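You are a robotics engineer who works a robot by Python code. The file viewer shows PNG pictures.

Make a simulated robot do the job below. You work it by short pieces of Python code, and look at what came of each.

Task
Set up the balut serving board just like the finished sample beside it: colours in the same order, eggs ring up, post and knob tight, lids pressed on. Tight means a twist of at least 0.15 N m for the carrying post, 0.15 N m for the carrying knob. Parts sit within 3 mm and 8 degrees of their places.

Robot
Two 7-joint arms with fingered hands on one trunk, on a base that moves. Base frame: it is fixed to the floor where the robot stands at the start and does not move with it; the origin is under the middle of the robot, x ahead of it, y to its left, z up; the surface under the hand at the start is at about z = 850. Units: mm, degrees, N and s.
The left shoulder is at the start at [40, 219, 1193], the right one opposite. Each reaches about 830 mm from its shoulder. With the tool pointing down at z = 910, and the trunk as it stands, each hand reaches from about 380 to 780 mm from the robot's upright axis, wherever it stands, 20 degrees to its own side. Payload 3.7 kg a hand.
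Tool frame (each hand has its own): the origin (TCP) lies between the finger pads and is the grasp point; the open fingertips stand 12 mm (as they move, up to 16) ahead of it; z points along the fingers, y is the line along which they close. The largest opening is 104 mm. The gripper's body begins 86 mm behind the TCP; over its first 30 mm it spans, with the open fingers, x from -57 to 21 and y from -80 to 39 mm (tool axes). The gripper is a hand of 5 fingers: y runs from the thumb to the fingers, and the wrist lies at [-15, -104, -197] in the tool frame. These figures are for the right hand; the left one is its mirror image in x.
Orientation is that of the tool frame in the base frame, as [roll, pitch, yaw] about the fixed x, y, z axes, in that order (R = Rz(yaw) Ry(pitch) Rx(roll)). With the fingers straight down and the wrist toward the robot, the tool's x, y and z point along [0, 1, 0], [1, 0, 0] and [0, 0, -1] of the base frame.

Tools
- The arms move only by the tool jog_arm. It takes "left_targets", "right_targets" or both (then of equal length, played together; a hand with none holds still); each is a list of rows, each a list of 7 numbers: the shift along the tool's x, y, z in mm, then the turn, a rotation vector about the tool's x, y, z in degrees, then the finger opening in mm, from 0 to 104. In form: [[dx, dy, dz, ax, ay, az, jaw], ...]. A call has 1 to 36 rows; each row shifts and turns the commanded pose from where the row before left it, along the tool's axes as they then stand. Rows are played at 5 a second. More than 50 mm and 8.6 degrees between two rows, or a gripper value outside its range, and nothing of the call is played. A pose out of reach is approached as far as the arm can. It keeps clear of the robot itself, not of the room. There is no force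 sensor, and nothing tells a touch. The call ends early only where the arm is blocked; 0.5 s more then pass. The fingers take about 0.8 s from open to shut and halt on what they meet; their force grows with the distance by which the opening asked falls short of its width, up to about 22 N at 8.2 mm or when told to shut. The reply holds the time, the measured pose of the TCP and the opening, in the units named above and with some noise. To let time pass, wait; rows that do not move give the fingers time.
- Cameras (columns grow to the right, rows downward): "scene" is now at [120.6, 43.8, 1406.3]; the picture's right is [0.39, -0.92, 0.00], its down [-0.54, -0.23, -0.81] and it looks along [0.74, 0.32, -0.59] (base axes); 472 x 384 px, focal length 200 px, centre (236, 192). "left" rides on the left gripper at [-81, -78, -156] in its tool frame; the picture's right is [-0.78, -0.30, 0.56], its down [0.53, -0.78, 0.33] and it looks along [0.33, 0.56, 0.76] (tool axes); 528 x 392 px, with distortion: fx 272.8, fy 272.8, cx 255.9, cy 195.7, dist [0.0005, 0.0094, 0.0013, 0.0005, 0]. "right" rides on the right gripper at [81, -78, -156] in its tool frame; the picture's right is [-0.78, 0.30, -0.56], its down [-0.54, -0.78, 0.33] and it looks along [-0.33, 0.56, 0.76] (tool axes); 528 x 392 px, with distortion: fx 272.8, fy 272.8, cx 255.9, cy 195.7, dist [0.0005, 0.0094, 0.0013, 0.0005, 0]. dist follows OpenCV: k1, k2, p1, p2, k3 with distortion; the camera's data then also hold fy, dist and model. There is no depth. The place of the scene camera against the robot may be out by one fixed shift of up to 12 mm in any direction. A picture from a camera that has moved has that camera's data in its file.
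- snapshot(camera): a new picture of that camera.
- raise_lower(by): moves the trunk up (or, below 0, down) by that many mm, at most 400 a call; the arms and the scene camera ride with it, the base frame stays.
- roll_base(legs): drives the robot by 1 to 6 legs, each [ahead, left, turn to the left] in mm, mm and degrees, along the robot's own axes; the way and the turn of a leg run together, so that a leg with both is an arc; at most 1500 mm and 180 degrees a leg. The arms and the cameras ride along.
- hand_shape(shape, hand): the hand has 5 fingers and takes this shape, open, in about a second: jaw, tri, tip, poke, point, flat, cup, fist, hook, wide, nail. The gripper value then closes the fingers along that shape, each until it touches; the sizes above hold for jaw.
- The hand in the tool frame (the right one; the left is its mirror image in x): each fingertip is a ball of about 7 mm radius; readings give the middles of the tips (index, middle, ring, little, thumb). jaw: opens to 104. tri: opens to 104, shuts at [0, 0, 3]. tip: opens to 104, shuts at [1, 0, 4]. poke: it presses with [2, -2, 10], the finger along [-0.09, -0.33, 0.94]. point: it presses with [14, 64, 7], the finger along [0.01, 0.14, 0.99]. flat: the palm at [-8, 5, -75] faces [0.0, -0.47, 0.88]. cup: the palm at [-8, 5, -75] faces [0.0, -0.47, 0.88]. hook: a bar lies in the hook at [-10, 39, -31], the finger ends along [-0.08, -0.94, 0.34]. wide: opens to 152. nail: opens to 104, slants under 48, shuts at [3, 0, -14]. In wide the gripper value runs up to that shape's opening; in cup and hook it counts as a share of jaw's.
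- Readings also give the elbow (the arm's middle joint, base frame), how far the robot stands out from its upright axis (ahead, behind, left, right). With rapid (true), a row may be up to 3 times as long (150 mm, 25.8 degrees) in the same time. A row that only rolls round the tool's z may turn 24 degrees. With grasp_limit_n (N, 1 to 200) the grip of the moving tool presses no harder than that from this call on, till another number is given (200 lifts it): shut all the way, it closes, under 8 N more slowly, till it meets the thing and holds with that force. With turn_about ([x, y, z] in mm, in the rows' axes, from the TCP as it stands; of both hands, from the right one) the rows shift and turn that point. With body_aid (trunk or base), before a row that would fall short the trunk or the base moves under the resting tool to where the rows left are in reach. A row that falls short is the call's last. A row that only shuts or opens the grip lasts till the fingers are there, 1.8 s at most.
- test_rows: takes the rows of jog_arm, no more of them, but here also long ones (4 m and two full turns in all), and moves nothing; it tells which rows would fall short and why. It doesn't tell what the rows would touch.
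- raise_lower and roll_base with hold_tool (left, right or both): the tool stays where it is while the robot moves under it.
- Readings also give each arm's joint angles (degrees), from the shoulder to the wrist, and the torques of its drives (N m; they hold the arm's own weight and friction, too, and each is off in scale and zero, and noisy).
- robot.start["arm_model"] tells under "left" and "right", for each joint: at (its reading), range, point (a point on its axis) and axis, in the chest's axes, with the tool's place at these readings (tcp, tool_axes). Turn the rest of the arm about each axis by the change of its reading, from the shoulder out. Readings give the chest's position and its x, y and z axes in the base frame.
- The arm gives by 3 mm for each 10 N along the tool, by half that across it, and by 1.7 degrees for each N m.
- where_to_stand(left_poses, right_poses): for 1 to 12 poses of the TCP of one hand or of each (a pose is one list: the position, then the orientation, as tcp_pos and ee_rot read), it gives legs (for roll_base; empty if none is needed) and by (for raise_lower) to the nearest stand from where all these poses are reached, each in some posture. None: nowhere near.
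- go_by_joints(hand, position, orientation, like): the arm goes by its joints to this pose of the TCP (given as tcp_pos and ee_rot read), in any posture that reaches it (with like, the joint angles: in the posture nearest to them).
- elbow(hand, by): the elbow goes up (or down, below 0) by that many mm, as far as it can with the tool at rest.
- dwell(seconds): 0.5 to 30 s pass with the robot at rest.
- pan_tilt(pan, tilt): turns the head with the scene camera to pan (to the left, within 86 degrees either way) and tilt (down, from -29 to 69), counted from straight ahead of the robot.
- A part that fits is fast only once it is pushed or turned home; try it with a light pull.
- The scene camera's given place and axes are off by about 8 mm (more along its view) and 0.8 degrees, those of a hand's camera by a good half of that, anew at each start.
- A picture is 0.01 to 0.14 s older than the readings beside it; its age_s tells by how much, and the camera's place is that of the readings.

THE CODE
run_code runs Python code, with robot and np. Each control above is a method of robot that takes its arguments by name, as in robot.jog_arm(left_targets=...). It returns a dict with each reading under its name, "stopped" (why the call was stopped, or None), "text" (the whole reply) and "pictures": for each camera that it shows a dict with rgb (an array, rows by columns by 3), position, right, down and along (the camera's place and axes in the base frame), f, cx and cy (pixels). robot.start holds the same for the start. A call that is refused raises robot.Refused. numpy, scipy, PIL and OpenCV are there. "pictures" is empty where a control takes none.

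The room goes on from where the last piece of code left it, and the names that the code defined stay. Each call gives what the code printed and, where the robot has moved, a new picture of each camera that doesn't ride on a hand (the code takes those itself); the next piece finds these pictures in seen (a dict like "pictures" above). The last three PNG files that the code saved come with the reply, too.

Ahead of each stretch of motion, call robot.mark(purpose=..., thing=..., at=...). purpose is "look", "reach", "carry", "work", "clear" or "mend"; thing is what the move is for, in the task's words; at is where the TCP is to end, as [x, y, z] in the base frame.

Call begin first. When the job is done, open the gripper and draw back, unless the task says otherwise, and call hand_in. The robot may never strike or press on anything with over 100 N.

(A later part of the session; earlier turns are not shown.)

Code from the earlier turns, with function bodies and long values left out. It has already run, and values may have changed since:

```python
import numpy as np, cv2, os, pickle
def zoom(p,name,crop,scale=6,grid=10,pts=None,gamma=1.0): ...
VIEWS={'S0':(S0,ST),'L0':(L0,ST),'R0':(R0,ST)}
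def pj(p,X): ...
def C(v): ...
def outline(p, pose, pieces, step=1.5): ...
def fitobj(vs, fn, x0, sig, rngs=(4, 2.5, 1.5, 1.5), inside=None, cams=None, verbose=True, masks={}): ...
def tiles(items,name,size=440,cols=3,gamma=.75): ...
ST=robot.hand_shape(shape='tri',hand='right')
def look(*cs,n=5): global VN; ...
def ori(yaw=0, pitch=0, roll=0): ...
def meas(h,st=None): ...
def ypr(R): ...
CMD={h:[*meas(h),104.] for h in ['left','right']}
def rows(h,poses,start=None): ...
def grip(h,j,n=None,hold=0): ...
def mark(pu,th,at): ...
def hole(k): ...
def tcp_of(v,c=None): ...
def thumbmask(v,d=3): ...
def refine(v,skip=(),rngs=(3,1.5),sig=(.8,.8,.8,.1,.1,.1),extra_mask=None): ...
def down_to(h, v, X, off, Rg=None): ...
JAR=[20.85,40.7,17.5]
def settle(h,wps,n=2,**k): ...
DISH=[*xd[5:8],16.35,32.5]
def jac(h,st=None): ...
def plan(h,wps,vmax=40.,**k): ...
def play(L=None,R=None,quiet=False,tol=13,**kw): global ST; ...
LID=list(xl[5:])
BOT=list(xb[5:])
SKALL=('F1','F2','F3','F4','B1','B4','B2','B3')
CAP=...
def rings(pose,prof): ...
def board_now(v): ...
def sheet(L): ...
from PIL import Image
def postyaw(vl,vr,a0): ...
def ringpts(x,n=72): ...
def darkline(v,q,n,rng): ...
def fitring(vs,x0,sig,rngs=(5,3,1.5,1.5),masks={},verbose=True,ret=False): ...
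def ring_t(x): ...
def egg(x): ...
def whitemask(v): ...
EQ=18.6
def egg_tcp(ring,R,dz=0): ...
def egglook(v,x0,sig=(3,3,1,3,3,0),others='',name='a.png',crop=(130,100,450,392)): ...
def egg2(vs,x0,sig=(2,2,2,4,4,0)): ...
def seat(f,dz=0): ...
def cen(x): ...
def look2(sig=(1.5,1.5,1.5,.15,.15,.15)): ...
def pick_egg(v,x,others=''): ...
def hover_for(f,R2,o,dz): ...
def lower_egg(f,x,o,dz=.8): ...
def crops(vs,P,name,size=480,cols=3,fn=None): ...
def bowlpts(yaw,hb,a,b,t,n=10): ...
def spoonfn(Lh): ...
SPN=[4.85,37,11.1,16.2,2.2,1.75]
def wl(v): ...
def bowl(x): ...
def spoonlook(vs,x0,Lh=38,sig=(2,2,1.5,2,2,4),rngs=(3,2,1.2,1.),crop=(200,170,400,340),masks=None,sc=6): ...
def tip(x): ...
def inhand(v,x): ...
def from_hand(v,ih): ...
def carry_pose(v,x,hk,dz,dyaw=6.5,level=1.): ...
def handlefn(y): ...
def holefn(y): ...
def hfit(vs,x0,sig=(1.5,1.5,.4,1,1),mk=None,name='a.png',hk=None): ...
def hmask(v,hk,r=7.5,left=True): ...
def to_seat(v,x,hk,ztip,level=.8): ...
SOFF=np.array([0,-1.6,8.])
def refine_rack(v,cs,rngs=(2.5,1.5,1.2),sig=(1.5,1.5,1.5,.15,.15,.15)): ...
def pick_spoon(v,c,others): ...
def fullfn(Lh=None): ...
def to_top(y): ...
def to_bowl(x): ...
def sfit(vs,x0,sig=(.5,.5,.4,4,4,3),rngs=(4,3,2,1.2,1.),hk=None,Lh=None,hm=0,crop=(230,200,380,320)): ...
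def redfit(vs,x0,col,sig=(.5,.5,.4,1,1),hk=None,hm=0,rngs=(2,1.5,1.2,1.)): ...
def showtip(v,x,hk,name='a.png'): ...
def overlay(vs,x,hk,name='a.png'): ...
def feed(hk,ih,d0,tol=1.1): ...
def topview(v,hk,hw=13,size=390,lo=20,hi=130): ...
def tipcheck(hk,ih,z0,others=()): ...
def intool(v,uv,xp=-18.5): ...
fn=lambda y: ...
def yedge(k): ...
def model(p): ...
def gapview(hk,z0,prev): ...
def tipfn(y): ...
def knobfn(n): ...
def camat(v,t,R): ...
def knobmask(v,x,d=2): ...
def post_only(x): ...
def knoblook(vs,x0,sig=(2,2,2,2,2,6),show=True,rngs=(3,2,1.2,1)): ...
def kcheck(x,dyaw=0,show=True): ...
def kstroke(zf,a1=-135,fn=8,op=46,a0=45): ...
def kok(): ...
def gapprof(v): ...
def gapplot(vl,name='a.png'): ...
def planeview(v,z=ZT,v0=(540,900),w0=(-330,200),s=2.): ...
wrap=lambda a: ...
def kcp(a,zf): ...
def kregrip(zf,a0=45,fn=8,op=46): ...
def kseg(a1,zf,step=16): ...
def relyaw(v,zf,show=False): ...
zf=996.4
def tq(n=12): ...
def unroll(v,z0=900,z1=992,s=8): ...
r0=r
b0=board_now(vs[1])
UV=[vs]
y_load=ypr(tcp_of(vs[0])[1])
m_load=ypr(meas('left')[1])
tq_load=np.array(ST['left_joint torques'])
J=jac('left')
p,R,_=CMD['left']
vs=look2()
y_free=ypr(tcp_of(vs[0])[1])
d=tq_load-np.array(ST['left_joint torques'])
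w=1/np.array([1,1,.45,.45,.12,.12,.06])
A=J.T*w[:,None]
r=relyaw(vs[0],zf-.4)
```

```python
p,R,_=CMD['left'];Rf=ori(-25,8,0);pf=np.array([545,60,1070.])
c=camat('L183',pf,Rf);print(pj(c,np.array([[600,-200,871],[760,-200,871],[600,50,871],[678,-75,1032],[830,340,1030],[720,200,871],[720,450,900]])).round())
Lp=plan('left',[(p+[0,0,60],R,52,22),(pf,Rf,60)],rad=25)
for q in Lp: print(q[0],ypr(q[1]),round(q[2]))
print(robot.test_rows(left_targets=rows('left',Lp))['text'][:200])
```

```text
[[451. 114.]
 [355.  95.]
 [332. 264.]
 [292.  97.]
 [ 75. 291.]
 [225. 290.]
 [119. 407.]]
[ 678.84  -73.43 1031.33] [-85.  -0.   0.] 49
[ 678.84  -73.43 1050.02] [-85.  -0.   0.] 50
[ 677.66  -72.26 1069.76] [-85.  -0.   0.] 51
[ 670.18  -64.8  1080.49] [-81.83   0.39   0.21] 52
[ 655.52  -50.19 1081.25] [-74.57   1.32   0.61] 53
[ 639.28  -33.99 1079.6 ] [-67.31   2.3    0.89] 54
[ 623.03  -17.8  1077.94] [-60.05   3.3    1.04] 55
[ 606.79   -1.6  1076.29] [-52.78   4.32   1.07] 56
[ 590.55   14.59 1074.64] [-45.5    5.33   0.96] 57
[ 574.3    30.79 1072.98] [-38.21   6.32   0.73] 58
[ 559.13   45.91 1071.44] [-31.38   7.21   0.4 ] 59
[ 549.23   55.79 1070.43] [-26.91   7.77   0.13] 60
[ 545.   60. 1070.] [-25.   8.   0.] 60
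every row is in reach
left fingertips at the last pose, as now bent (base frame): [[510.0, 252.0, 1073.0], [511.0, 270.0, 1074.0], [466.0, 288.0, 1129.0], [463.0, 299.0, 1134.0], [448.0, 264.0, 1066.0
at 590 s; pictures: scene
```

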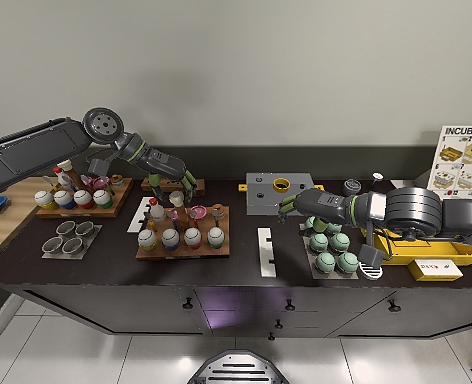

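```python
Rf=ori(-28,6,0);pf=np.array([560,65,1070.])
Lp=plan('left',[(p+[0,0,60],R,52,22),(pf,Rf,60)],rad=25)
mark('clear','carrying knob',pf)
play(L=Lp+[Lp[-1]])
vs=look2();FV=vs
zoom(VIEWS[vs[0]][0],'a.png',(230,40,528,330),5,grid=50,gamma=.75)
zoom(VIEWS[vs[1]][0],'b.png',(90,0,330,200),6,grid=50,gamma=.75)
s=look('scene');zoom(VIEWS[s][0],'c.png',(20,140,250,270),7,grid=50,gamma=.75)
```

```text
14 rows, t 594.0 trunk [-442.0, 30.0]
left meas [ 558.04   65.75 1073.  ] [-28.08   5.8   -0.2 ] cmd [ 560.   65. 1070.] [-28.   6.  -0.] open 59.7 J [100.4, 97.3, -86.2, 133.8, 91.6, -58.7, 10.8]
L184 board pts 101 med 0.06 [-1.2   0.69  0.29  0.03  0.05 -0.03]
R184 board pts 77 med 0.11 [-1.61 -1.29 -0.49  0.01  0.1  -0.11]
at 594 s; pictures: scene, a.png, b.png, c.png
```

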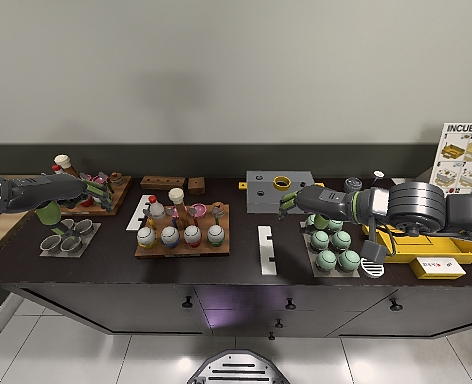

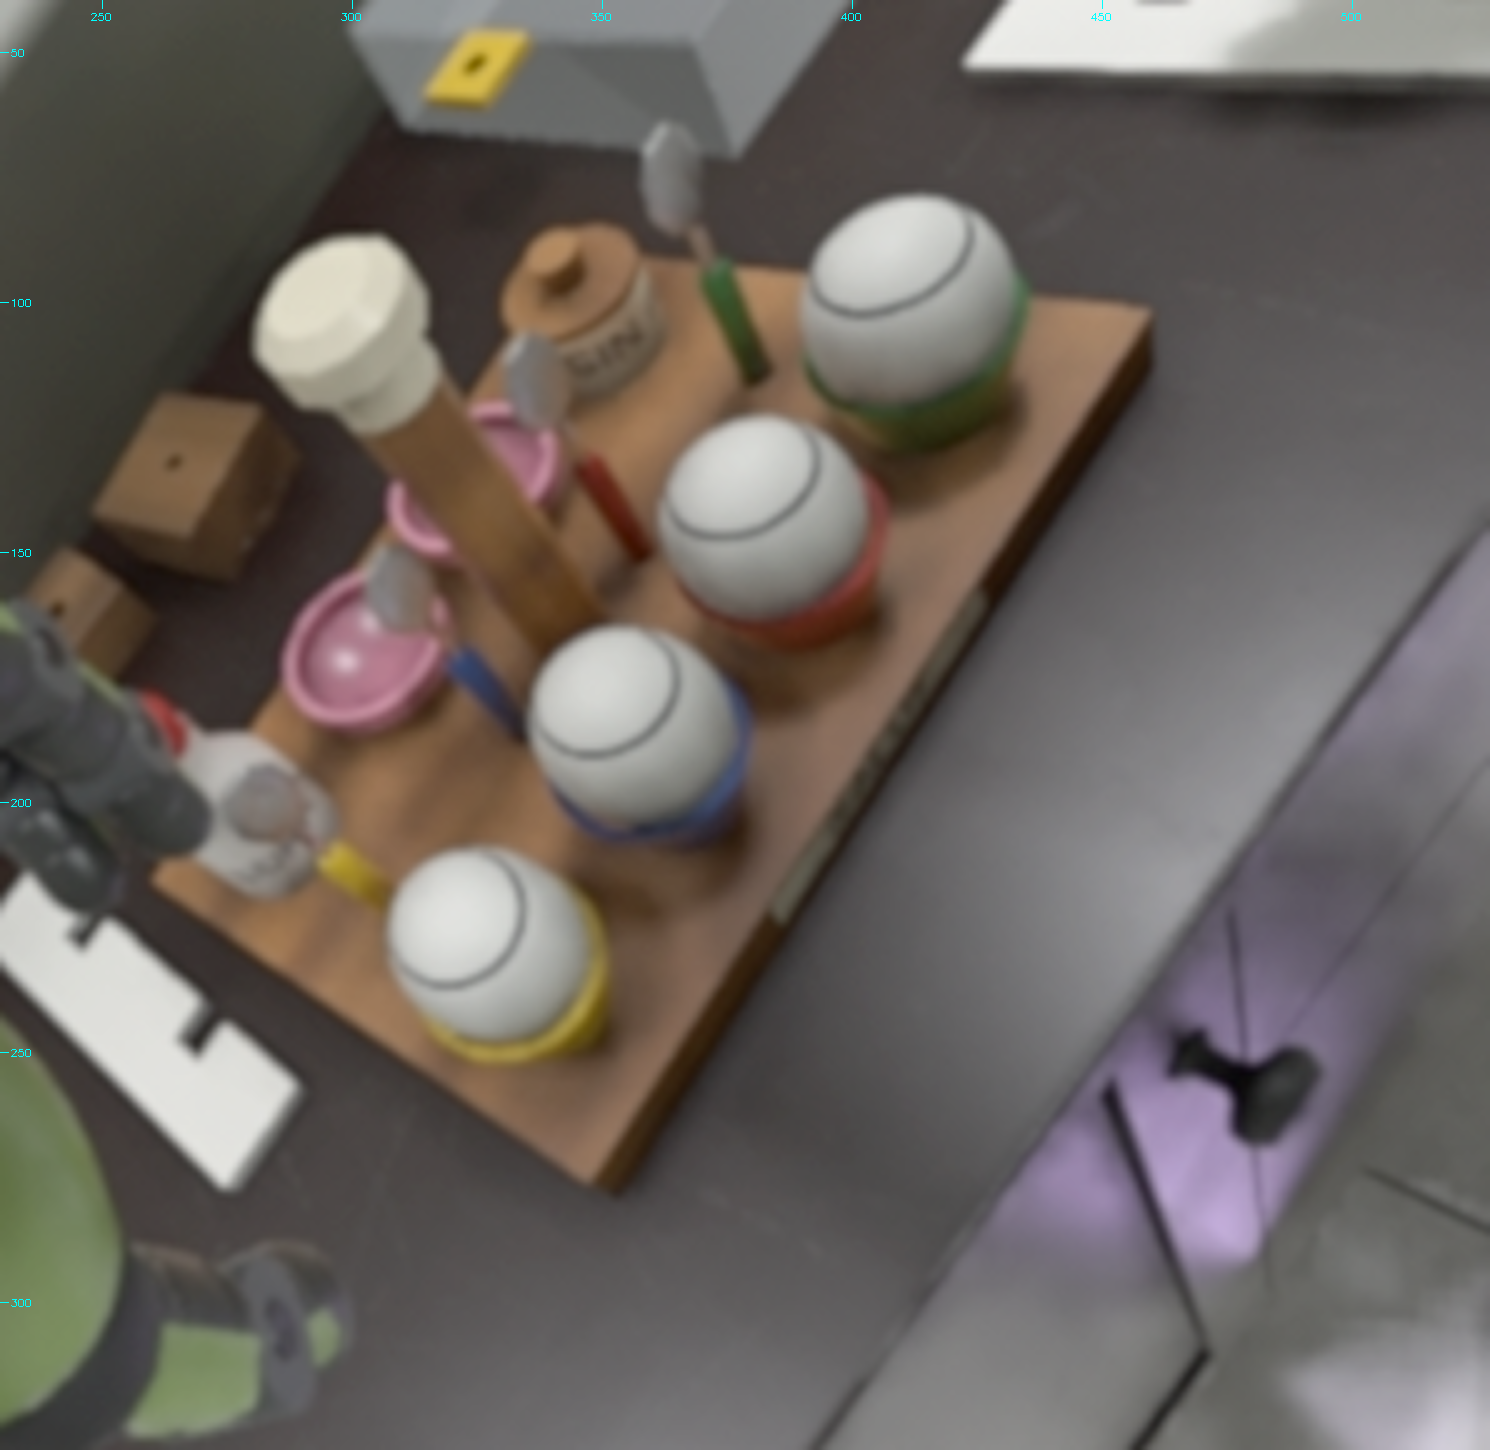

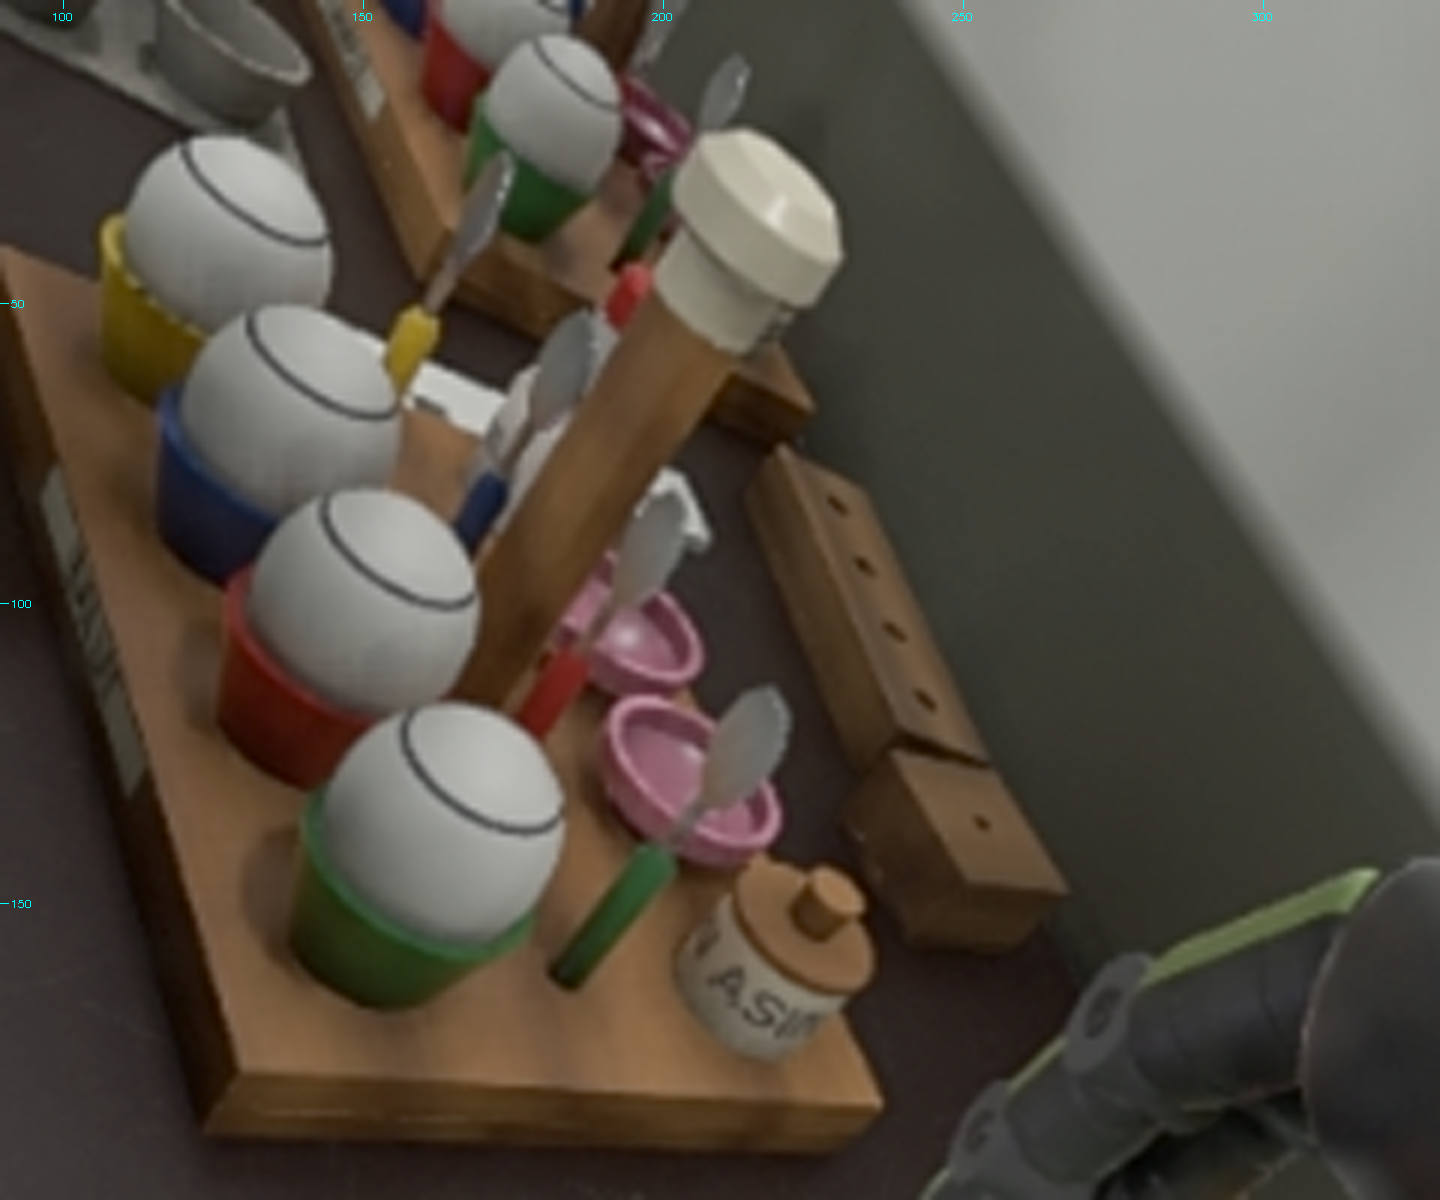

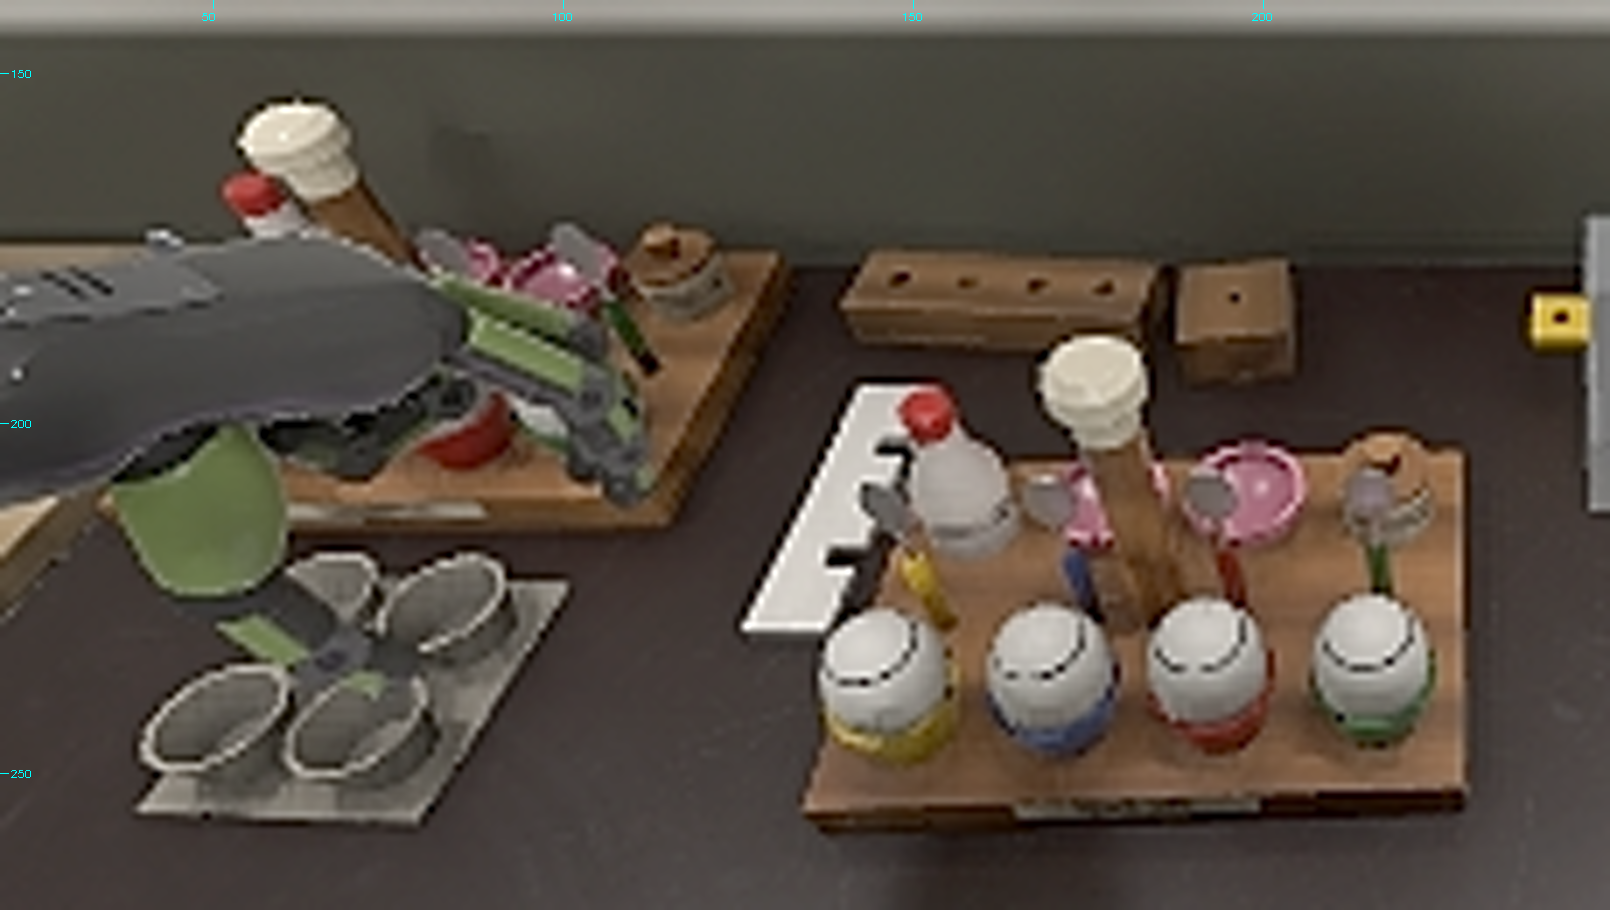

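```python
for f in ('F1','F2','F3','F4'):
    try:
        e=fitring(FV,[*(seat(f)+[0,0,EQ]),0,0,17.4],(2,2,2,6,6,0));print(f,'ring',np.round(e,1),'seat',np.round(seat(f),1))
    except Exception as ex: print(f,ex)
SV_={'M1':['L184','R184','L151','L158'],'M2':['L184','R184','L151','L157'],'M3':['L184','R184','L157','L180'],'M4':['L184','R184','L182']}
items=[]
for m,vv in SV_.items():
    xx=fitobj(vv,spoonfn(44),np.r_[hole(m)[:2],915.3,0,0,2],(2,2,1.5,2,2,6),rngs=(2,1.2,1.),masks={k:thumbmask(k) for k in vv if k[0]=='L'})
    print(m,'handle top - hole',np.round(xx[:3]-hole(m),1),'tilt',xx[3:5].round(1),'yaw',xx[5].round(1))
    items+=[(k,*spoonfn(44)(xx)) for k in (vv+vv[-1:])[:4]]
tiles(items,'a.png',size=380,cols=4)
print(JAR,LID,BOT,CAP,DISH)
```

```text
[619.09  21.54 931.35   1.42  -0.45  17.4 ] [('L184', 35), ('R184', 32)] med 0.02
F1 ring [619.1  21.5 931.4   1.4  -0.5  17.4] seat [618.3  22.7 912.6]
[621.2  -45.03 931.83   3.36  -1.88  17.4 ] [('L184', 34), ('R184', 46)] med 0.05
F2 ring [621.2 -45.  931.8   3.4  -1.9  17.4] seat [620.4 -44.7 912.6]
[ 624.29 -108.57  931.34    1.22    0.11   17.4 ] [('L184', 35), ('R184', 36)] med 0.01
F3 ring [ 624.3 -108.6  931.3    1.2    0.1   17.4] seat [ 623.5 -109.4  912.6]
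[ 626.03 -175.11  931.39    1.29   -0.44   17.4 ] [('L184', 36), ('R184', 40)] med 0.01
F4 ring [ 626.  -175.1  931.4    1.3   -0.4   17.4] seat [ 626.8 -175.5  912.6]
[671.    24.56 914.96  -0.08   0.15  -5.8 ] n 242 med 0.22 sd [0.04 0.07 0.17 0.12 0.06]
M1 handle top - hole [-0.5  0.3 44.1] tilt [-0.1  0.1] yaw -5.8
[674.65 -42.24 915.65   0.31  -0.23   3.01] n 241 med 0.30 sd [0.09 0.06 0.21 0.1  0.12]
M2 handle top - hole [ 0.4 -0.6 44.8] tilt [ 0.3 -0.2] yaw 3.0
[ 677.45 -108.19  915.23   -0.03    0.35    4.47] n 259 med 0.26 sd [0.09 0.05 0.2  0.1  0.13]
M3 handle top - hole [ 0.6 -0.6 44.4] tilt [-0.   0.3] yaw 4.5
[ 679.42 -173.98  915.48    0.28    0.11    4.84] n 192 med 0.21 sd [0.06 0.07 0.16 0.13 0.1 ]
M4 handle top - hole [-0.1 -0.4 44.7] tilt [0.3 0.1] yaw 4.8
[20.85, 40.7, 17.5] [np.float64(21.51048329788789), np.float64(6.436244655700808), np.float64(8.01249630667886), np.float64(14.078745265839254)] [np.float64(20.870201956655198), np.float64(48.67898221392464), np.float64(11.620584298452181), np.float64(65.97829010669709), np.float64(82.29043327620177), np.float64(8.48721792929346)] [np.float64(10.907063593448424), np.float64(11.588042559882973)] [np.float64(27.987896695667686), np.float64(24.85593726318965), np.float64(8.78758362440854), 16.35, 32]
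at 594 s; pictures: a.png
```

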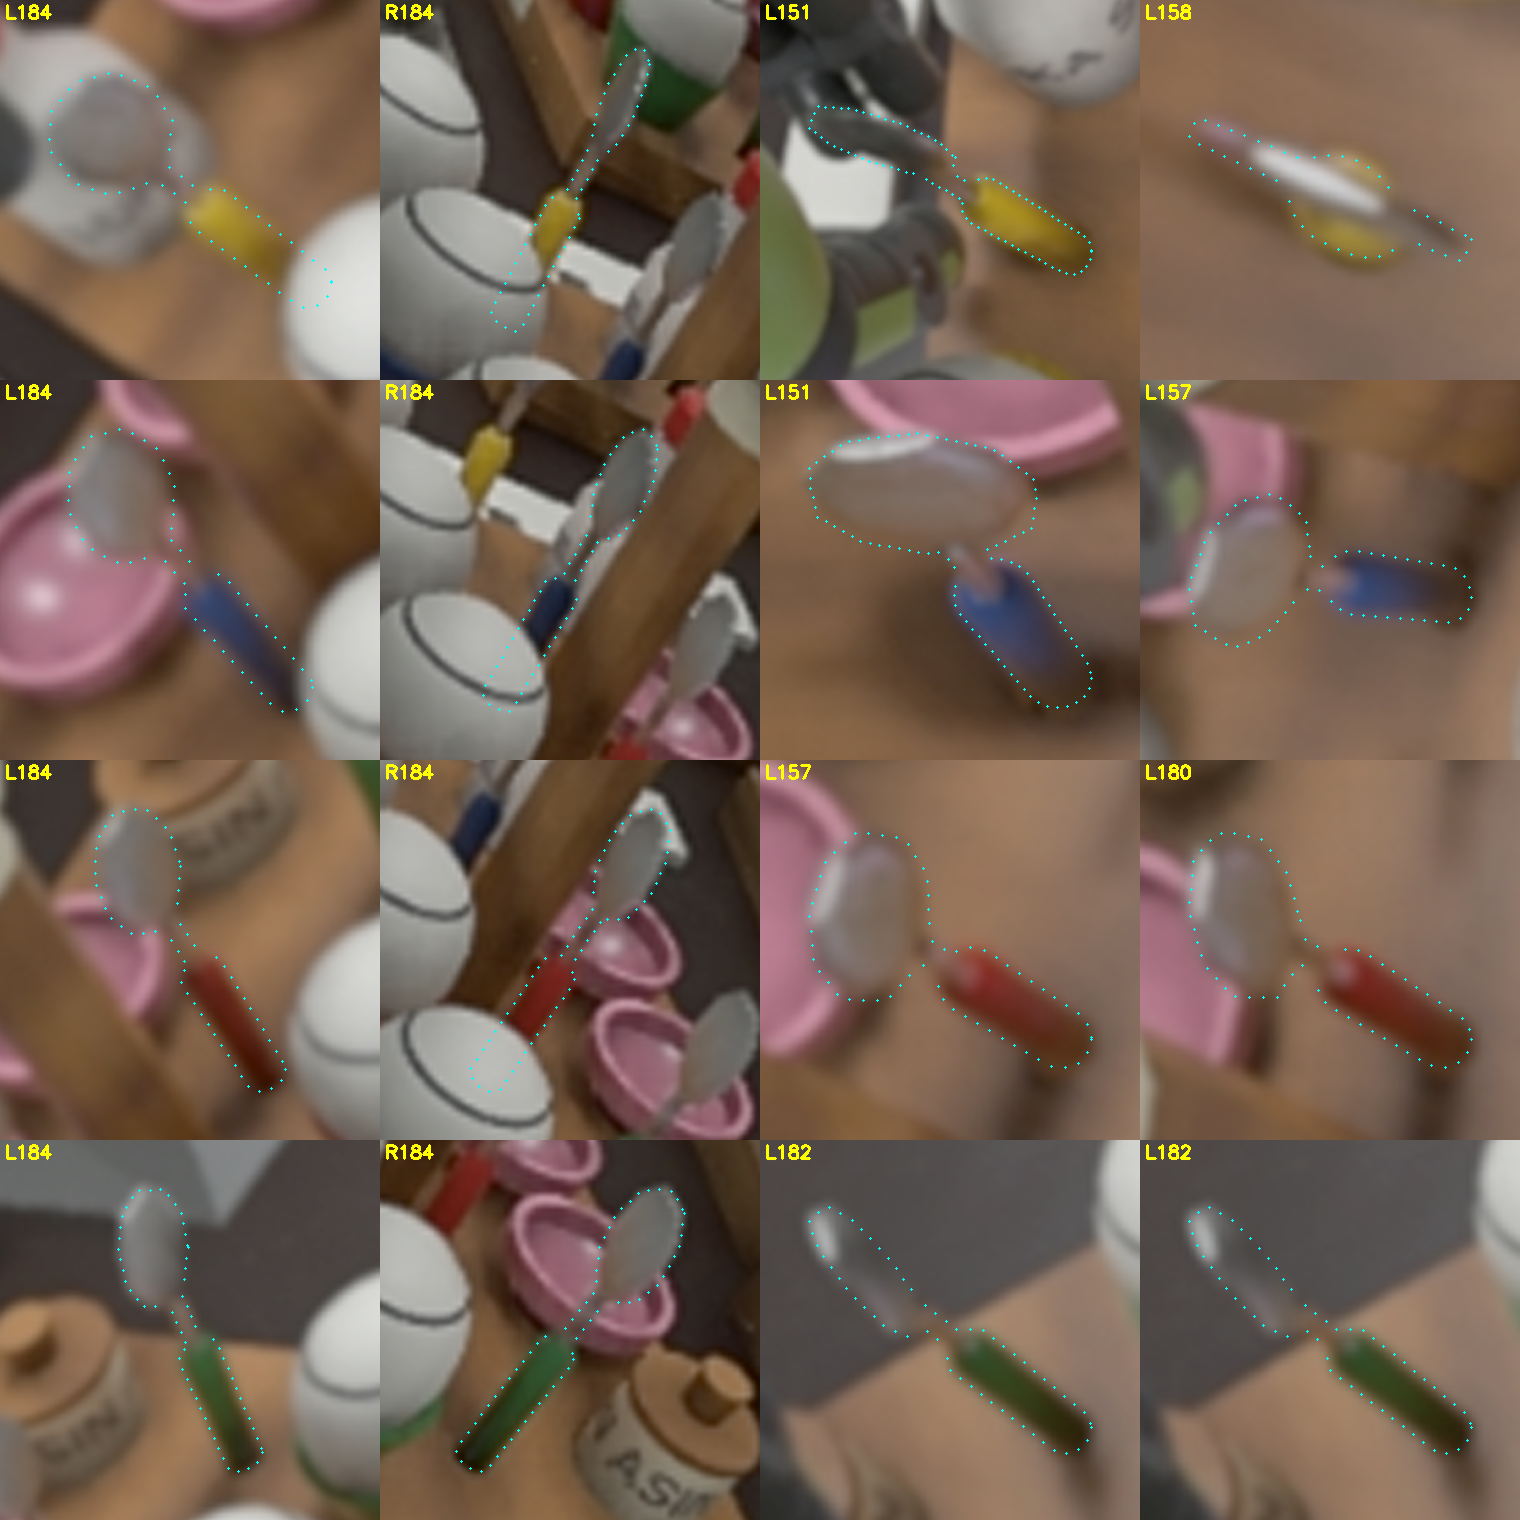

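```python
def plantile(v,ctr,z,hw=18,size=400,angs=(2.3,)):
    g=np.linspace(hw,-hw,size);V,W=np.meshgrid(g,g,indexing='ij');P=np.c_[ctr[0]+V.ravel(),ctr[1]+W.ravel(),np.full(V.size,z)];uv=pj(C(v),P).reshape(size,size,2).astype(np.float32)
    im=cv2.remap(VIEWS[v][0]['rgb'],uv[...,0],uv[...,1],cv2.INTER_CUBIC);im=np.clip(im*1.3,0,255).astype(np.uint8).copy()
    for a in angs:
        for s in np.linspace(-17,17,35):
            dv,dw=-np.sin(np.radians(a))*s,np.cos(np.radians(a))*s;cv2.circle(im,(int(size/2-dw*size/2/hw),int(size/2-(dv+7)*size/2/hw)),1,(0,255,255) if a==angs[0] else (255,0,0),-1)
    cv2.putText(im,v,(5,18),0,.6,(255,255,0),2);return im
TV_=['L158','L160','L164','L166','L168','L170','L175','L174']
for v in TV_: print(v,C(v)['position'].round())
T_=[plantile(v,hole('M1'),951,angs=(2.3,-5.8)) for v in TV_]
Image.fromarray(np.vstack([np.hstack(T_[:4]),np.hstack(T_[4:])])).save('a.png')
for v in TV_[:7]:
    xx=fitobj([v],spoonfn(44),np.r_[hole('M1')[:2],915.2,0,0,-3],(1,1,0,.5,.5,8),rngs=(2,1.2,1.))
```

```text
L158 [ 678.   36. 1188.]
L160 [ 678.   38. 1190.]
L164 [ 675.   38. 1191.]
L166 [ 676.   38. 1189.]
L168 [ 677.   38. 1187.]
L170 [ 676.   38. 1188.]
L175 [ 677.   38. 1188.]
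L174 [ 606.   12. 1188.]
[671.07  24.55 915.2    0.43   0.54  -0.48] n 43 med 0.22 sd [0.07 0.1  0.17 0.1  0.71]
[671.11  24.34 915.2    0.51   0.29  -4.13] n 44 med 0.22 sd [0.07 0.11 0.18 0.09 0.69]
[670.84  24.44 915.2    0.84   0.07  -3.41] n 50 med 0.20 sd [0.06 0.11 0.18 0.1  0.51]
[670.81  24.75 915.2    0.39   0.09  -4.02] n 45 med 0.18 sd [0.07 0.1  0.16 0.1  0.51]
[671.06  24.55 915.2    0.41   0.23  -2.61] n 45 med 0.18 sd [0.07 0.19 0.35 0.09 0.8 ]
[671.06  24.49 915.2    0.76   0.12  -3.6 ] n 43 med 0.17 sd [0.06 0.11 0.18 0.09 0.74]
[671.1   24.45 915.2    0.66   0.19  -3.74] n 44 med 0.21 sd [0.07 0.11 0.17 0.1  0.62]
at 594 s; pictures: a.png
```

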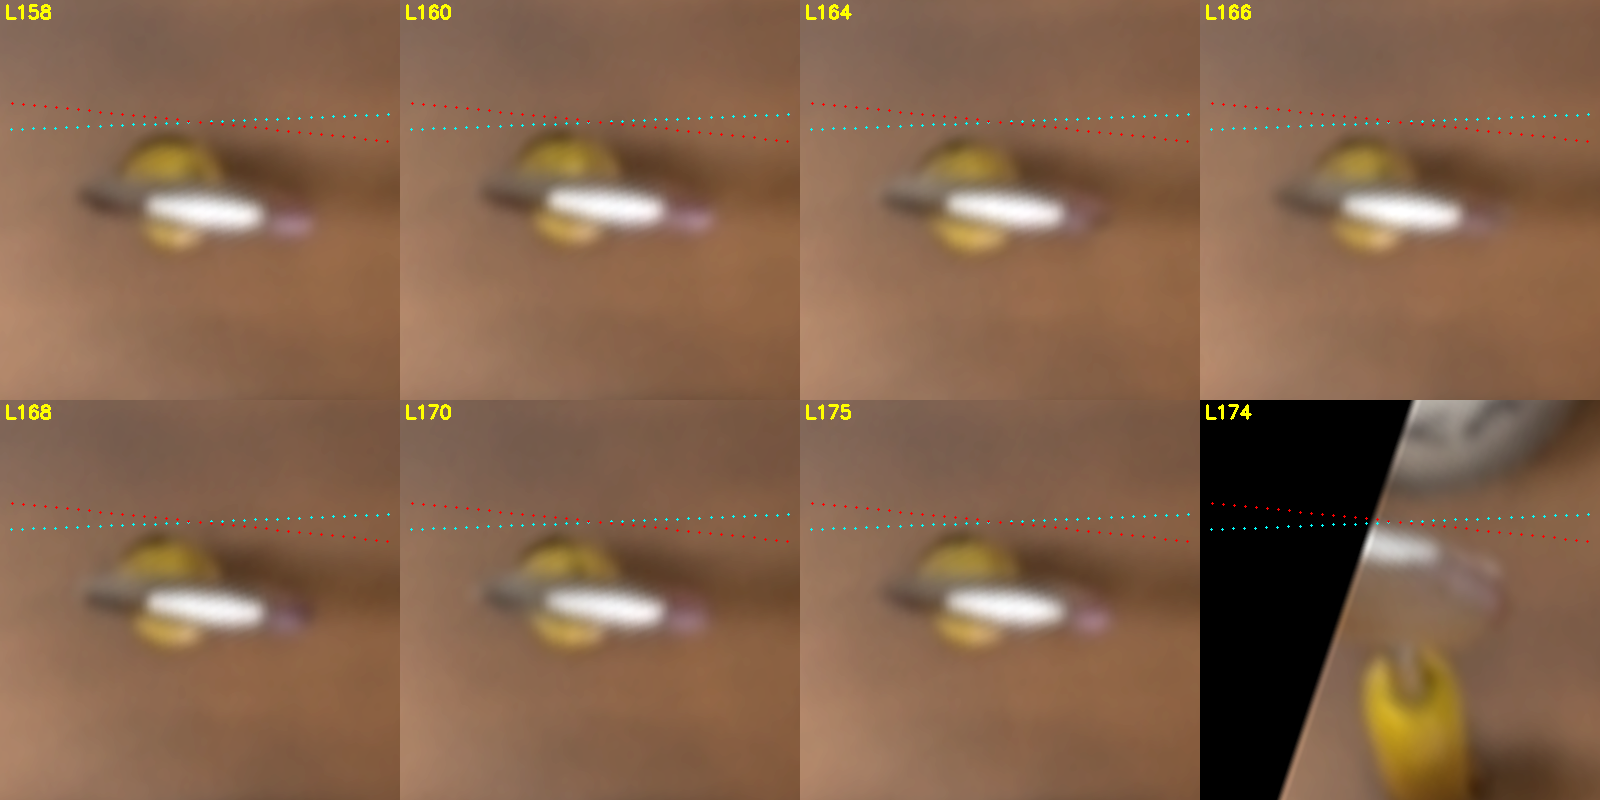

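```python
print(SOFF,SPN)
XS=np.r_[671.1,24.45,915.2,0,0,-6.5];print(bowl(XS))
Rq=ori(2.3)
Lp=plan('left',[([668,28,1030],ori(0),26),([672.8,25.8,1000],Rq,24,16)],rad=30)
for q in Lp: print(q[0],ypr(q[1]),round(q[2]))
r=robot.test_rows(left_targets=rows('left',Lp+[(np.array([672.8,25.8,955]),Rq,24)]));print(r['text'][:200])
```

```text
[ 0.  -1.6  8. ] [4.85, 37, 11.1, 16.2, 2.2, 1.75]
[671.1   24.45 952.2 ]
[ 565.91   62.98 1067.81] [-26.46   5.68  -0.08] 58
[ 580.44   58.   1062.43] [-22.68   4.88  -0.23] 54
[ 603.33   50.16 1053.95] [-16.75   3.6   -0.35] 46
[ 628.71   41.46 1044.55] [-10.17   2.18  -0.34] 38
[ 650.95   33.84 1036.31] [-4.41  0.94 -0.2 ] 31
[ 664.98   28.98 1028.36] [-0.22  0.05 -0.01] 26
[ 670.12   27.03 1016.77] [ 1.01 -0.    0.  ] 25
[ 671.98   26.17 1005.09] [ 1.91 -0.    0.  ] 24
[ 672.8   25.8 1000. ] [ 2.3 -0.   0. ] 24
every row is in reach
left fingertips at the last pose, as now bent (base frame): [[647.0, 287.0, 954.0], [640.0, 303.0, 954.0], [593.0, 300.0, 1015.0], [587.0, 309.0, 1021.0], [577.0, 264.0, 956.0]]
at 594 s; pictures: scene
```

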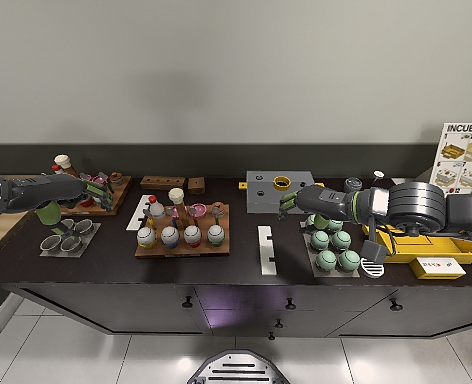

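```python
mark('mend','yellow spoon',[672.7,24.5,960])
play(L=Lp+[Lp[-1]])
vs=look2()
pg=down_to('left',vs[0],bowl(XS),(0,-1.3,8),Rq);print(pg,tcp_of(vs[0])[0],ypr(tcp_of(vs[0])[1]))
settle('left',[(pg,Rq,22,14)],1)
vs=look2()
t,R=tcp_of(vs[0]);print(t,ypr(R),'bowl in tool',R.T@(bowl(XS)-t),ST['left_fingertips'])
zoom(VIEWS[vs[0]][0],'a.png',(200,170,400,340),6,grid=20,gamma=.7,pts=np.vstack([a for a,_ in outline(C(vs[0]),*spoonfn(44)(XS),2.5)]))
crops(vs[1:],rings(np.array([671,24,930]),[(45,0),(45,60)]),'b.png',size=800,cols=1)
```

```text
10 rows, t 596.5 trunk [-432.0, 40.0]
left meas [ 671.19   24.3  1004.3 ] [ 2.4  0.  -0.1] cmd [ 672.8   25.8 1000. ] [ 2.3 -0.   0. ] open 23.3 J [92.0, 67.1, -90.9, 121.4, 58.9, -70.9, 62.3]
L186 board pts 54 med 0.10 [-1.   -0.03 -0.74  0.01  0.07 -0.01]
R186 board pts 74 med 0.09 [-1.61 -1.4  -0.69  0.03  0.1  -0.11]
[674.03  25.82 956.39] [ 671.16   24.48 1003.81] [ 2.34 -0.04 -0.14]
6 rows, t 597.8 trunk [-432.0, 40.0]
left meas [670.86  24.54 960.8 ] [ 2.4  0.  -0. ] cmd [674.03  25.82 956.39] [ 2.3 -0.   0. ] open 22.6 J [86.2, 66.6, -93.0, 120.7, 52.2, -66.7, 65.3]
L187 board pts 42 med 0.16 [-0.62 -0.09  0.56  0.02  0.03  0.02]
R187 board pts 74 med 0.10 [-1.61 -1.51 -0.55  0.04  0.11 -0.1 ]
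[672.27  24.07 960.37] [ 2.43 -0.09 -0.12] bowl in tool [ 0.44 -1.14  8.17] [[-8.9, 17.4, 3.5], [9.2, 18.6, 3.8], [25.4, -7.2, -55.1], [37.4, -7.6, -61.7], [0.5, -19.7, 3.7]]
at 598 s; pictures: scene, a.png, b.png
```

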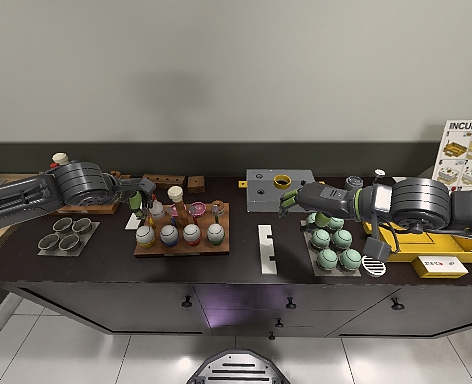

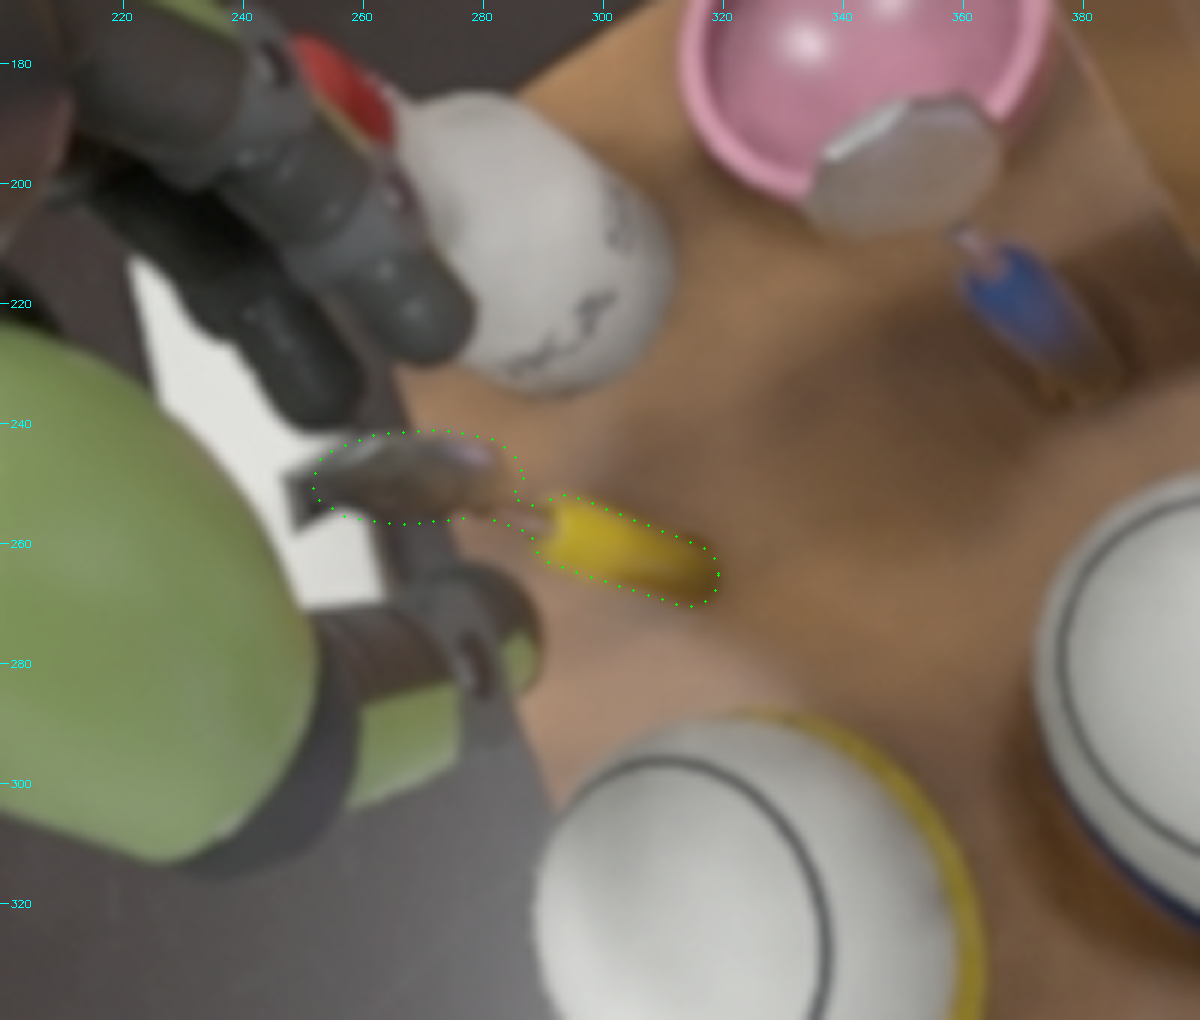

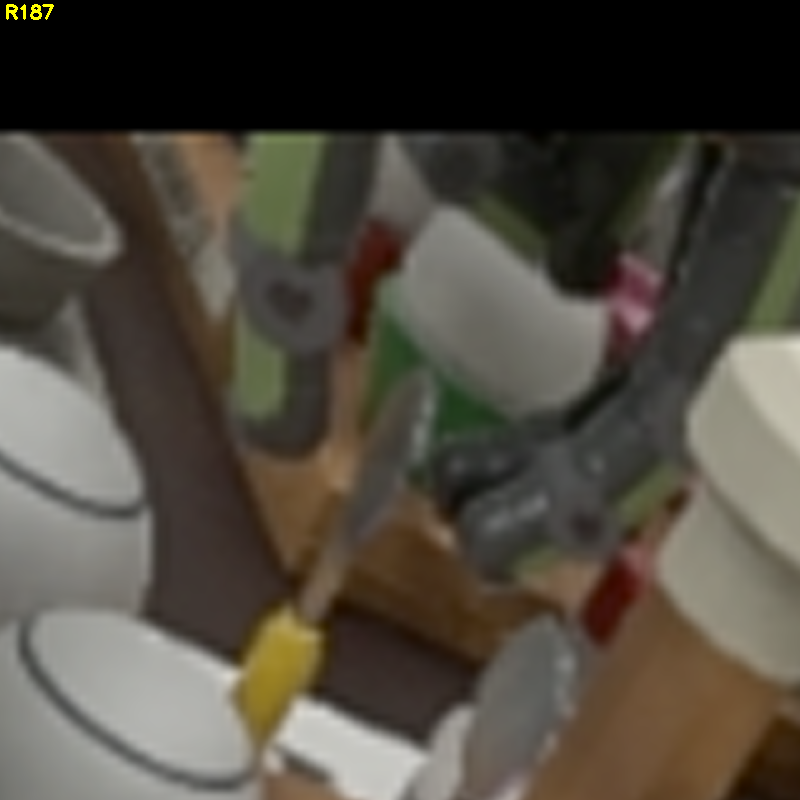

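```python
grip('left',0,3)
vs=look2()
def syaw(vs,show=True):
    xx=fitobj(vs,spoonfn(44),np.r_[671.1,24.45,915.2,0,0,0],(1,1,1,1,1,8),rngs=(2,1.2,1.),masks={k:thumbmask(k) for k in vs if k[0]=='L'})
    if show:
        zoom(VIEWS[vs[0]][0],'a.png',(220,200,340,300),9,grid=20,gamma=.7,pts=np.vstack([a for a,_ in outline(C(vs[0]),*spoonfn(44)(xx),2.5)]))
        crops(['R184','R187',vs[1]],rings(np.array([671,24,915]),[(20,0),(20,58)]),'b.png',size=560,cols=3)
    return xx
xx=syaw(vs)
```

```text
1 rows, t 599.1 trunk [-432.0, 40.0]
left meas [671.91  24.21 961.9 ] [ 2.4  0.  -0.1] cmd [674.03  25.82 956.39] [ 2.3 -0.   0. ] open 0.1 J [86.3, 66.6, -92.9, 120.7, 52.2, -66.7, 65.3]
tips [[-9.1, 7.1, 4.1], [8.8, 7.7, 4.0], [24.5, -7.5, -56.9], [36.5, -7.6, -63.0], [0.0, -8.3, 3.6]]
L188 board pts 40 med 0.15 [-0.66 -0.45  0.3  -0.02  0.04  0.03]
R188 board pts 73 med 0.12 [-1.68 -1.46 -0.57  0.03  0.1  -0.1 ]
[671.07  24.13 915.27  -0.69   0.61   0.8 ] n 131 med 0.24 sd [0.14 0.17 0.35 0.18 0.13]
at 599 s; pictures: scene, a.png, b.png
```

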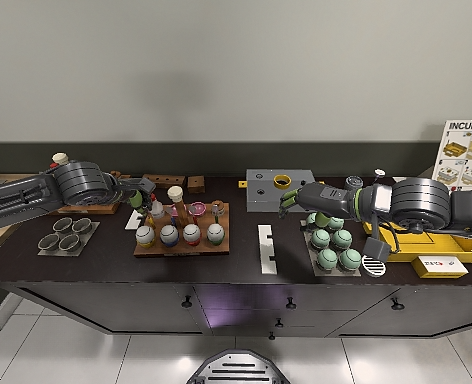

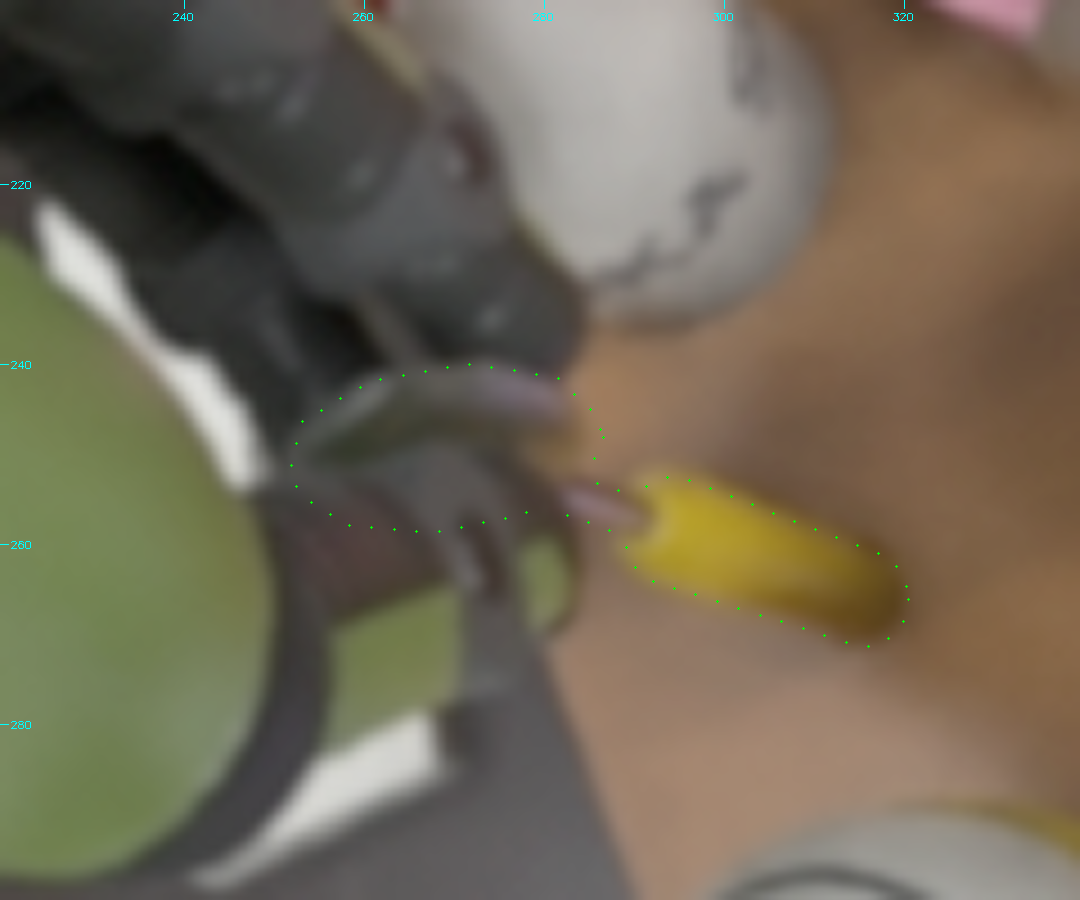

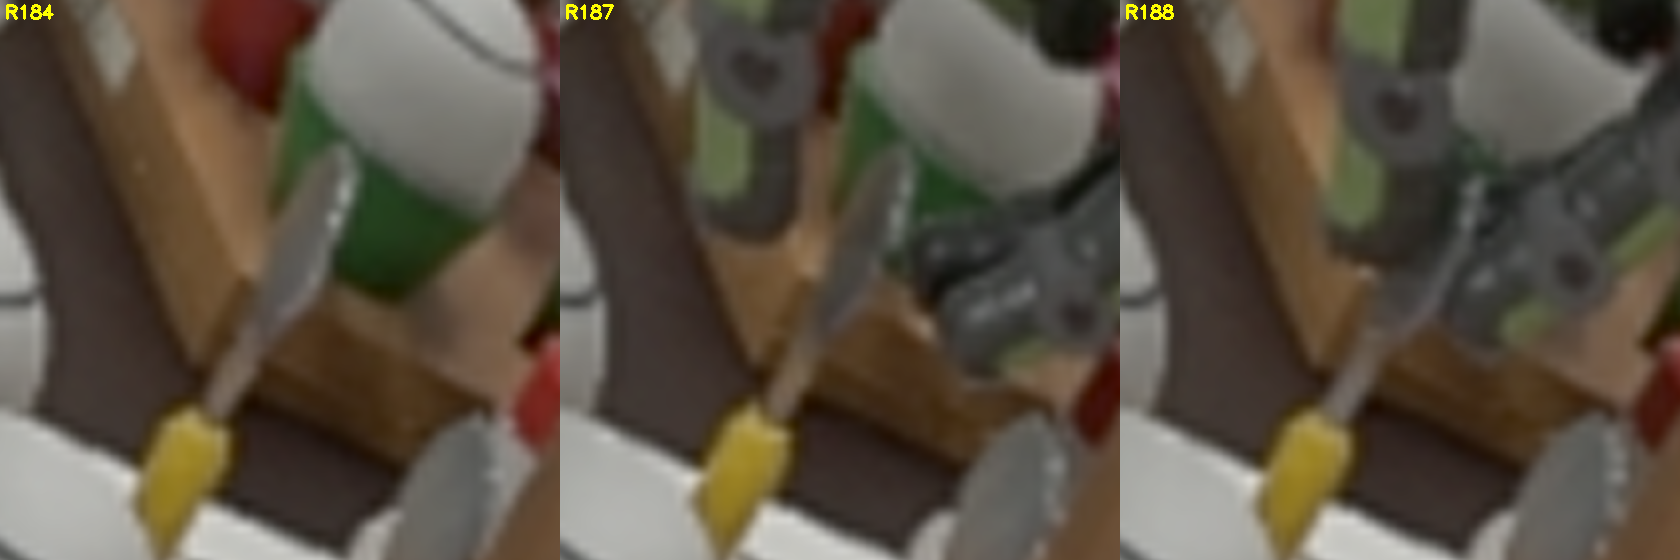

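```python
p,R,_=CMD['left']
mark('clear','yellow spoon',[560,65,1070])
play(L=[(p,R,6),(p,R,14),(p,R,22),(p,R,22)])
vs=look2();xx=syaw(vs)
print('before, same method');_=syaw(['L187','R187'],show=False)
```

```text
4 rows, t 601.1 trunk [-432.0, 40.0]
left meas [671.91  24.21 961.7 ] [ 2.4  0.  -0.1] cmd [674.03  25.82 956.39] [ 2.3 -0.   0. ] open 18.9 J [86.3, 66.6, -92.9, 120.7, 52.2, -66.7, 65.3]
L189 board pts 41 med 0.12 [-0.7  -0.28  0.12 -0.01  0.03  0.03]
R189 board pts 72 med 0.10 [-1.64 -1.44 -0.59  0.04  0.1  -0.11]
[671.54  24.49 915.16  -1.06   0.88   0.05] n 150 med 0.28 sd [0.13 0.16 0.31 0.17 0.13]
before, same method
[670.87  24.67 915.2   -0.7    0.65  -8.55] n 144 med 0.27 sd [0.15 0.21 0.37 0.2  0.13]
at 601 s; pictures: scene, a.png, b.png
```

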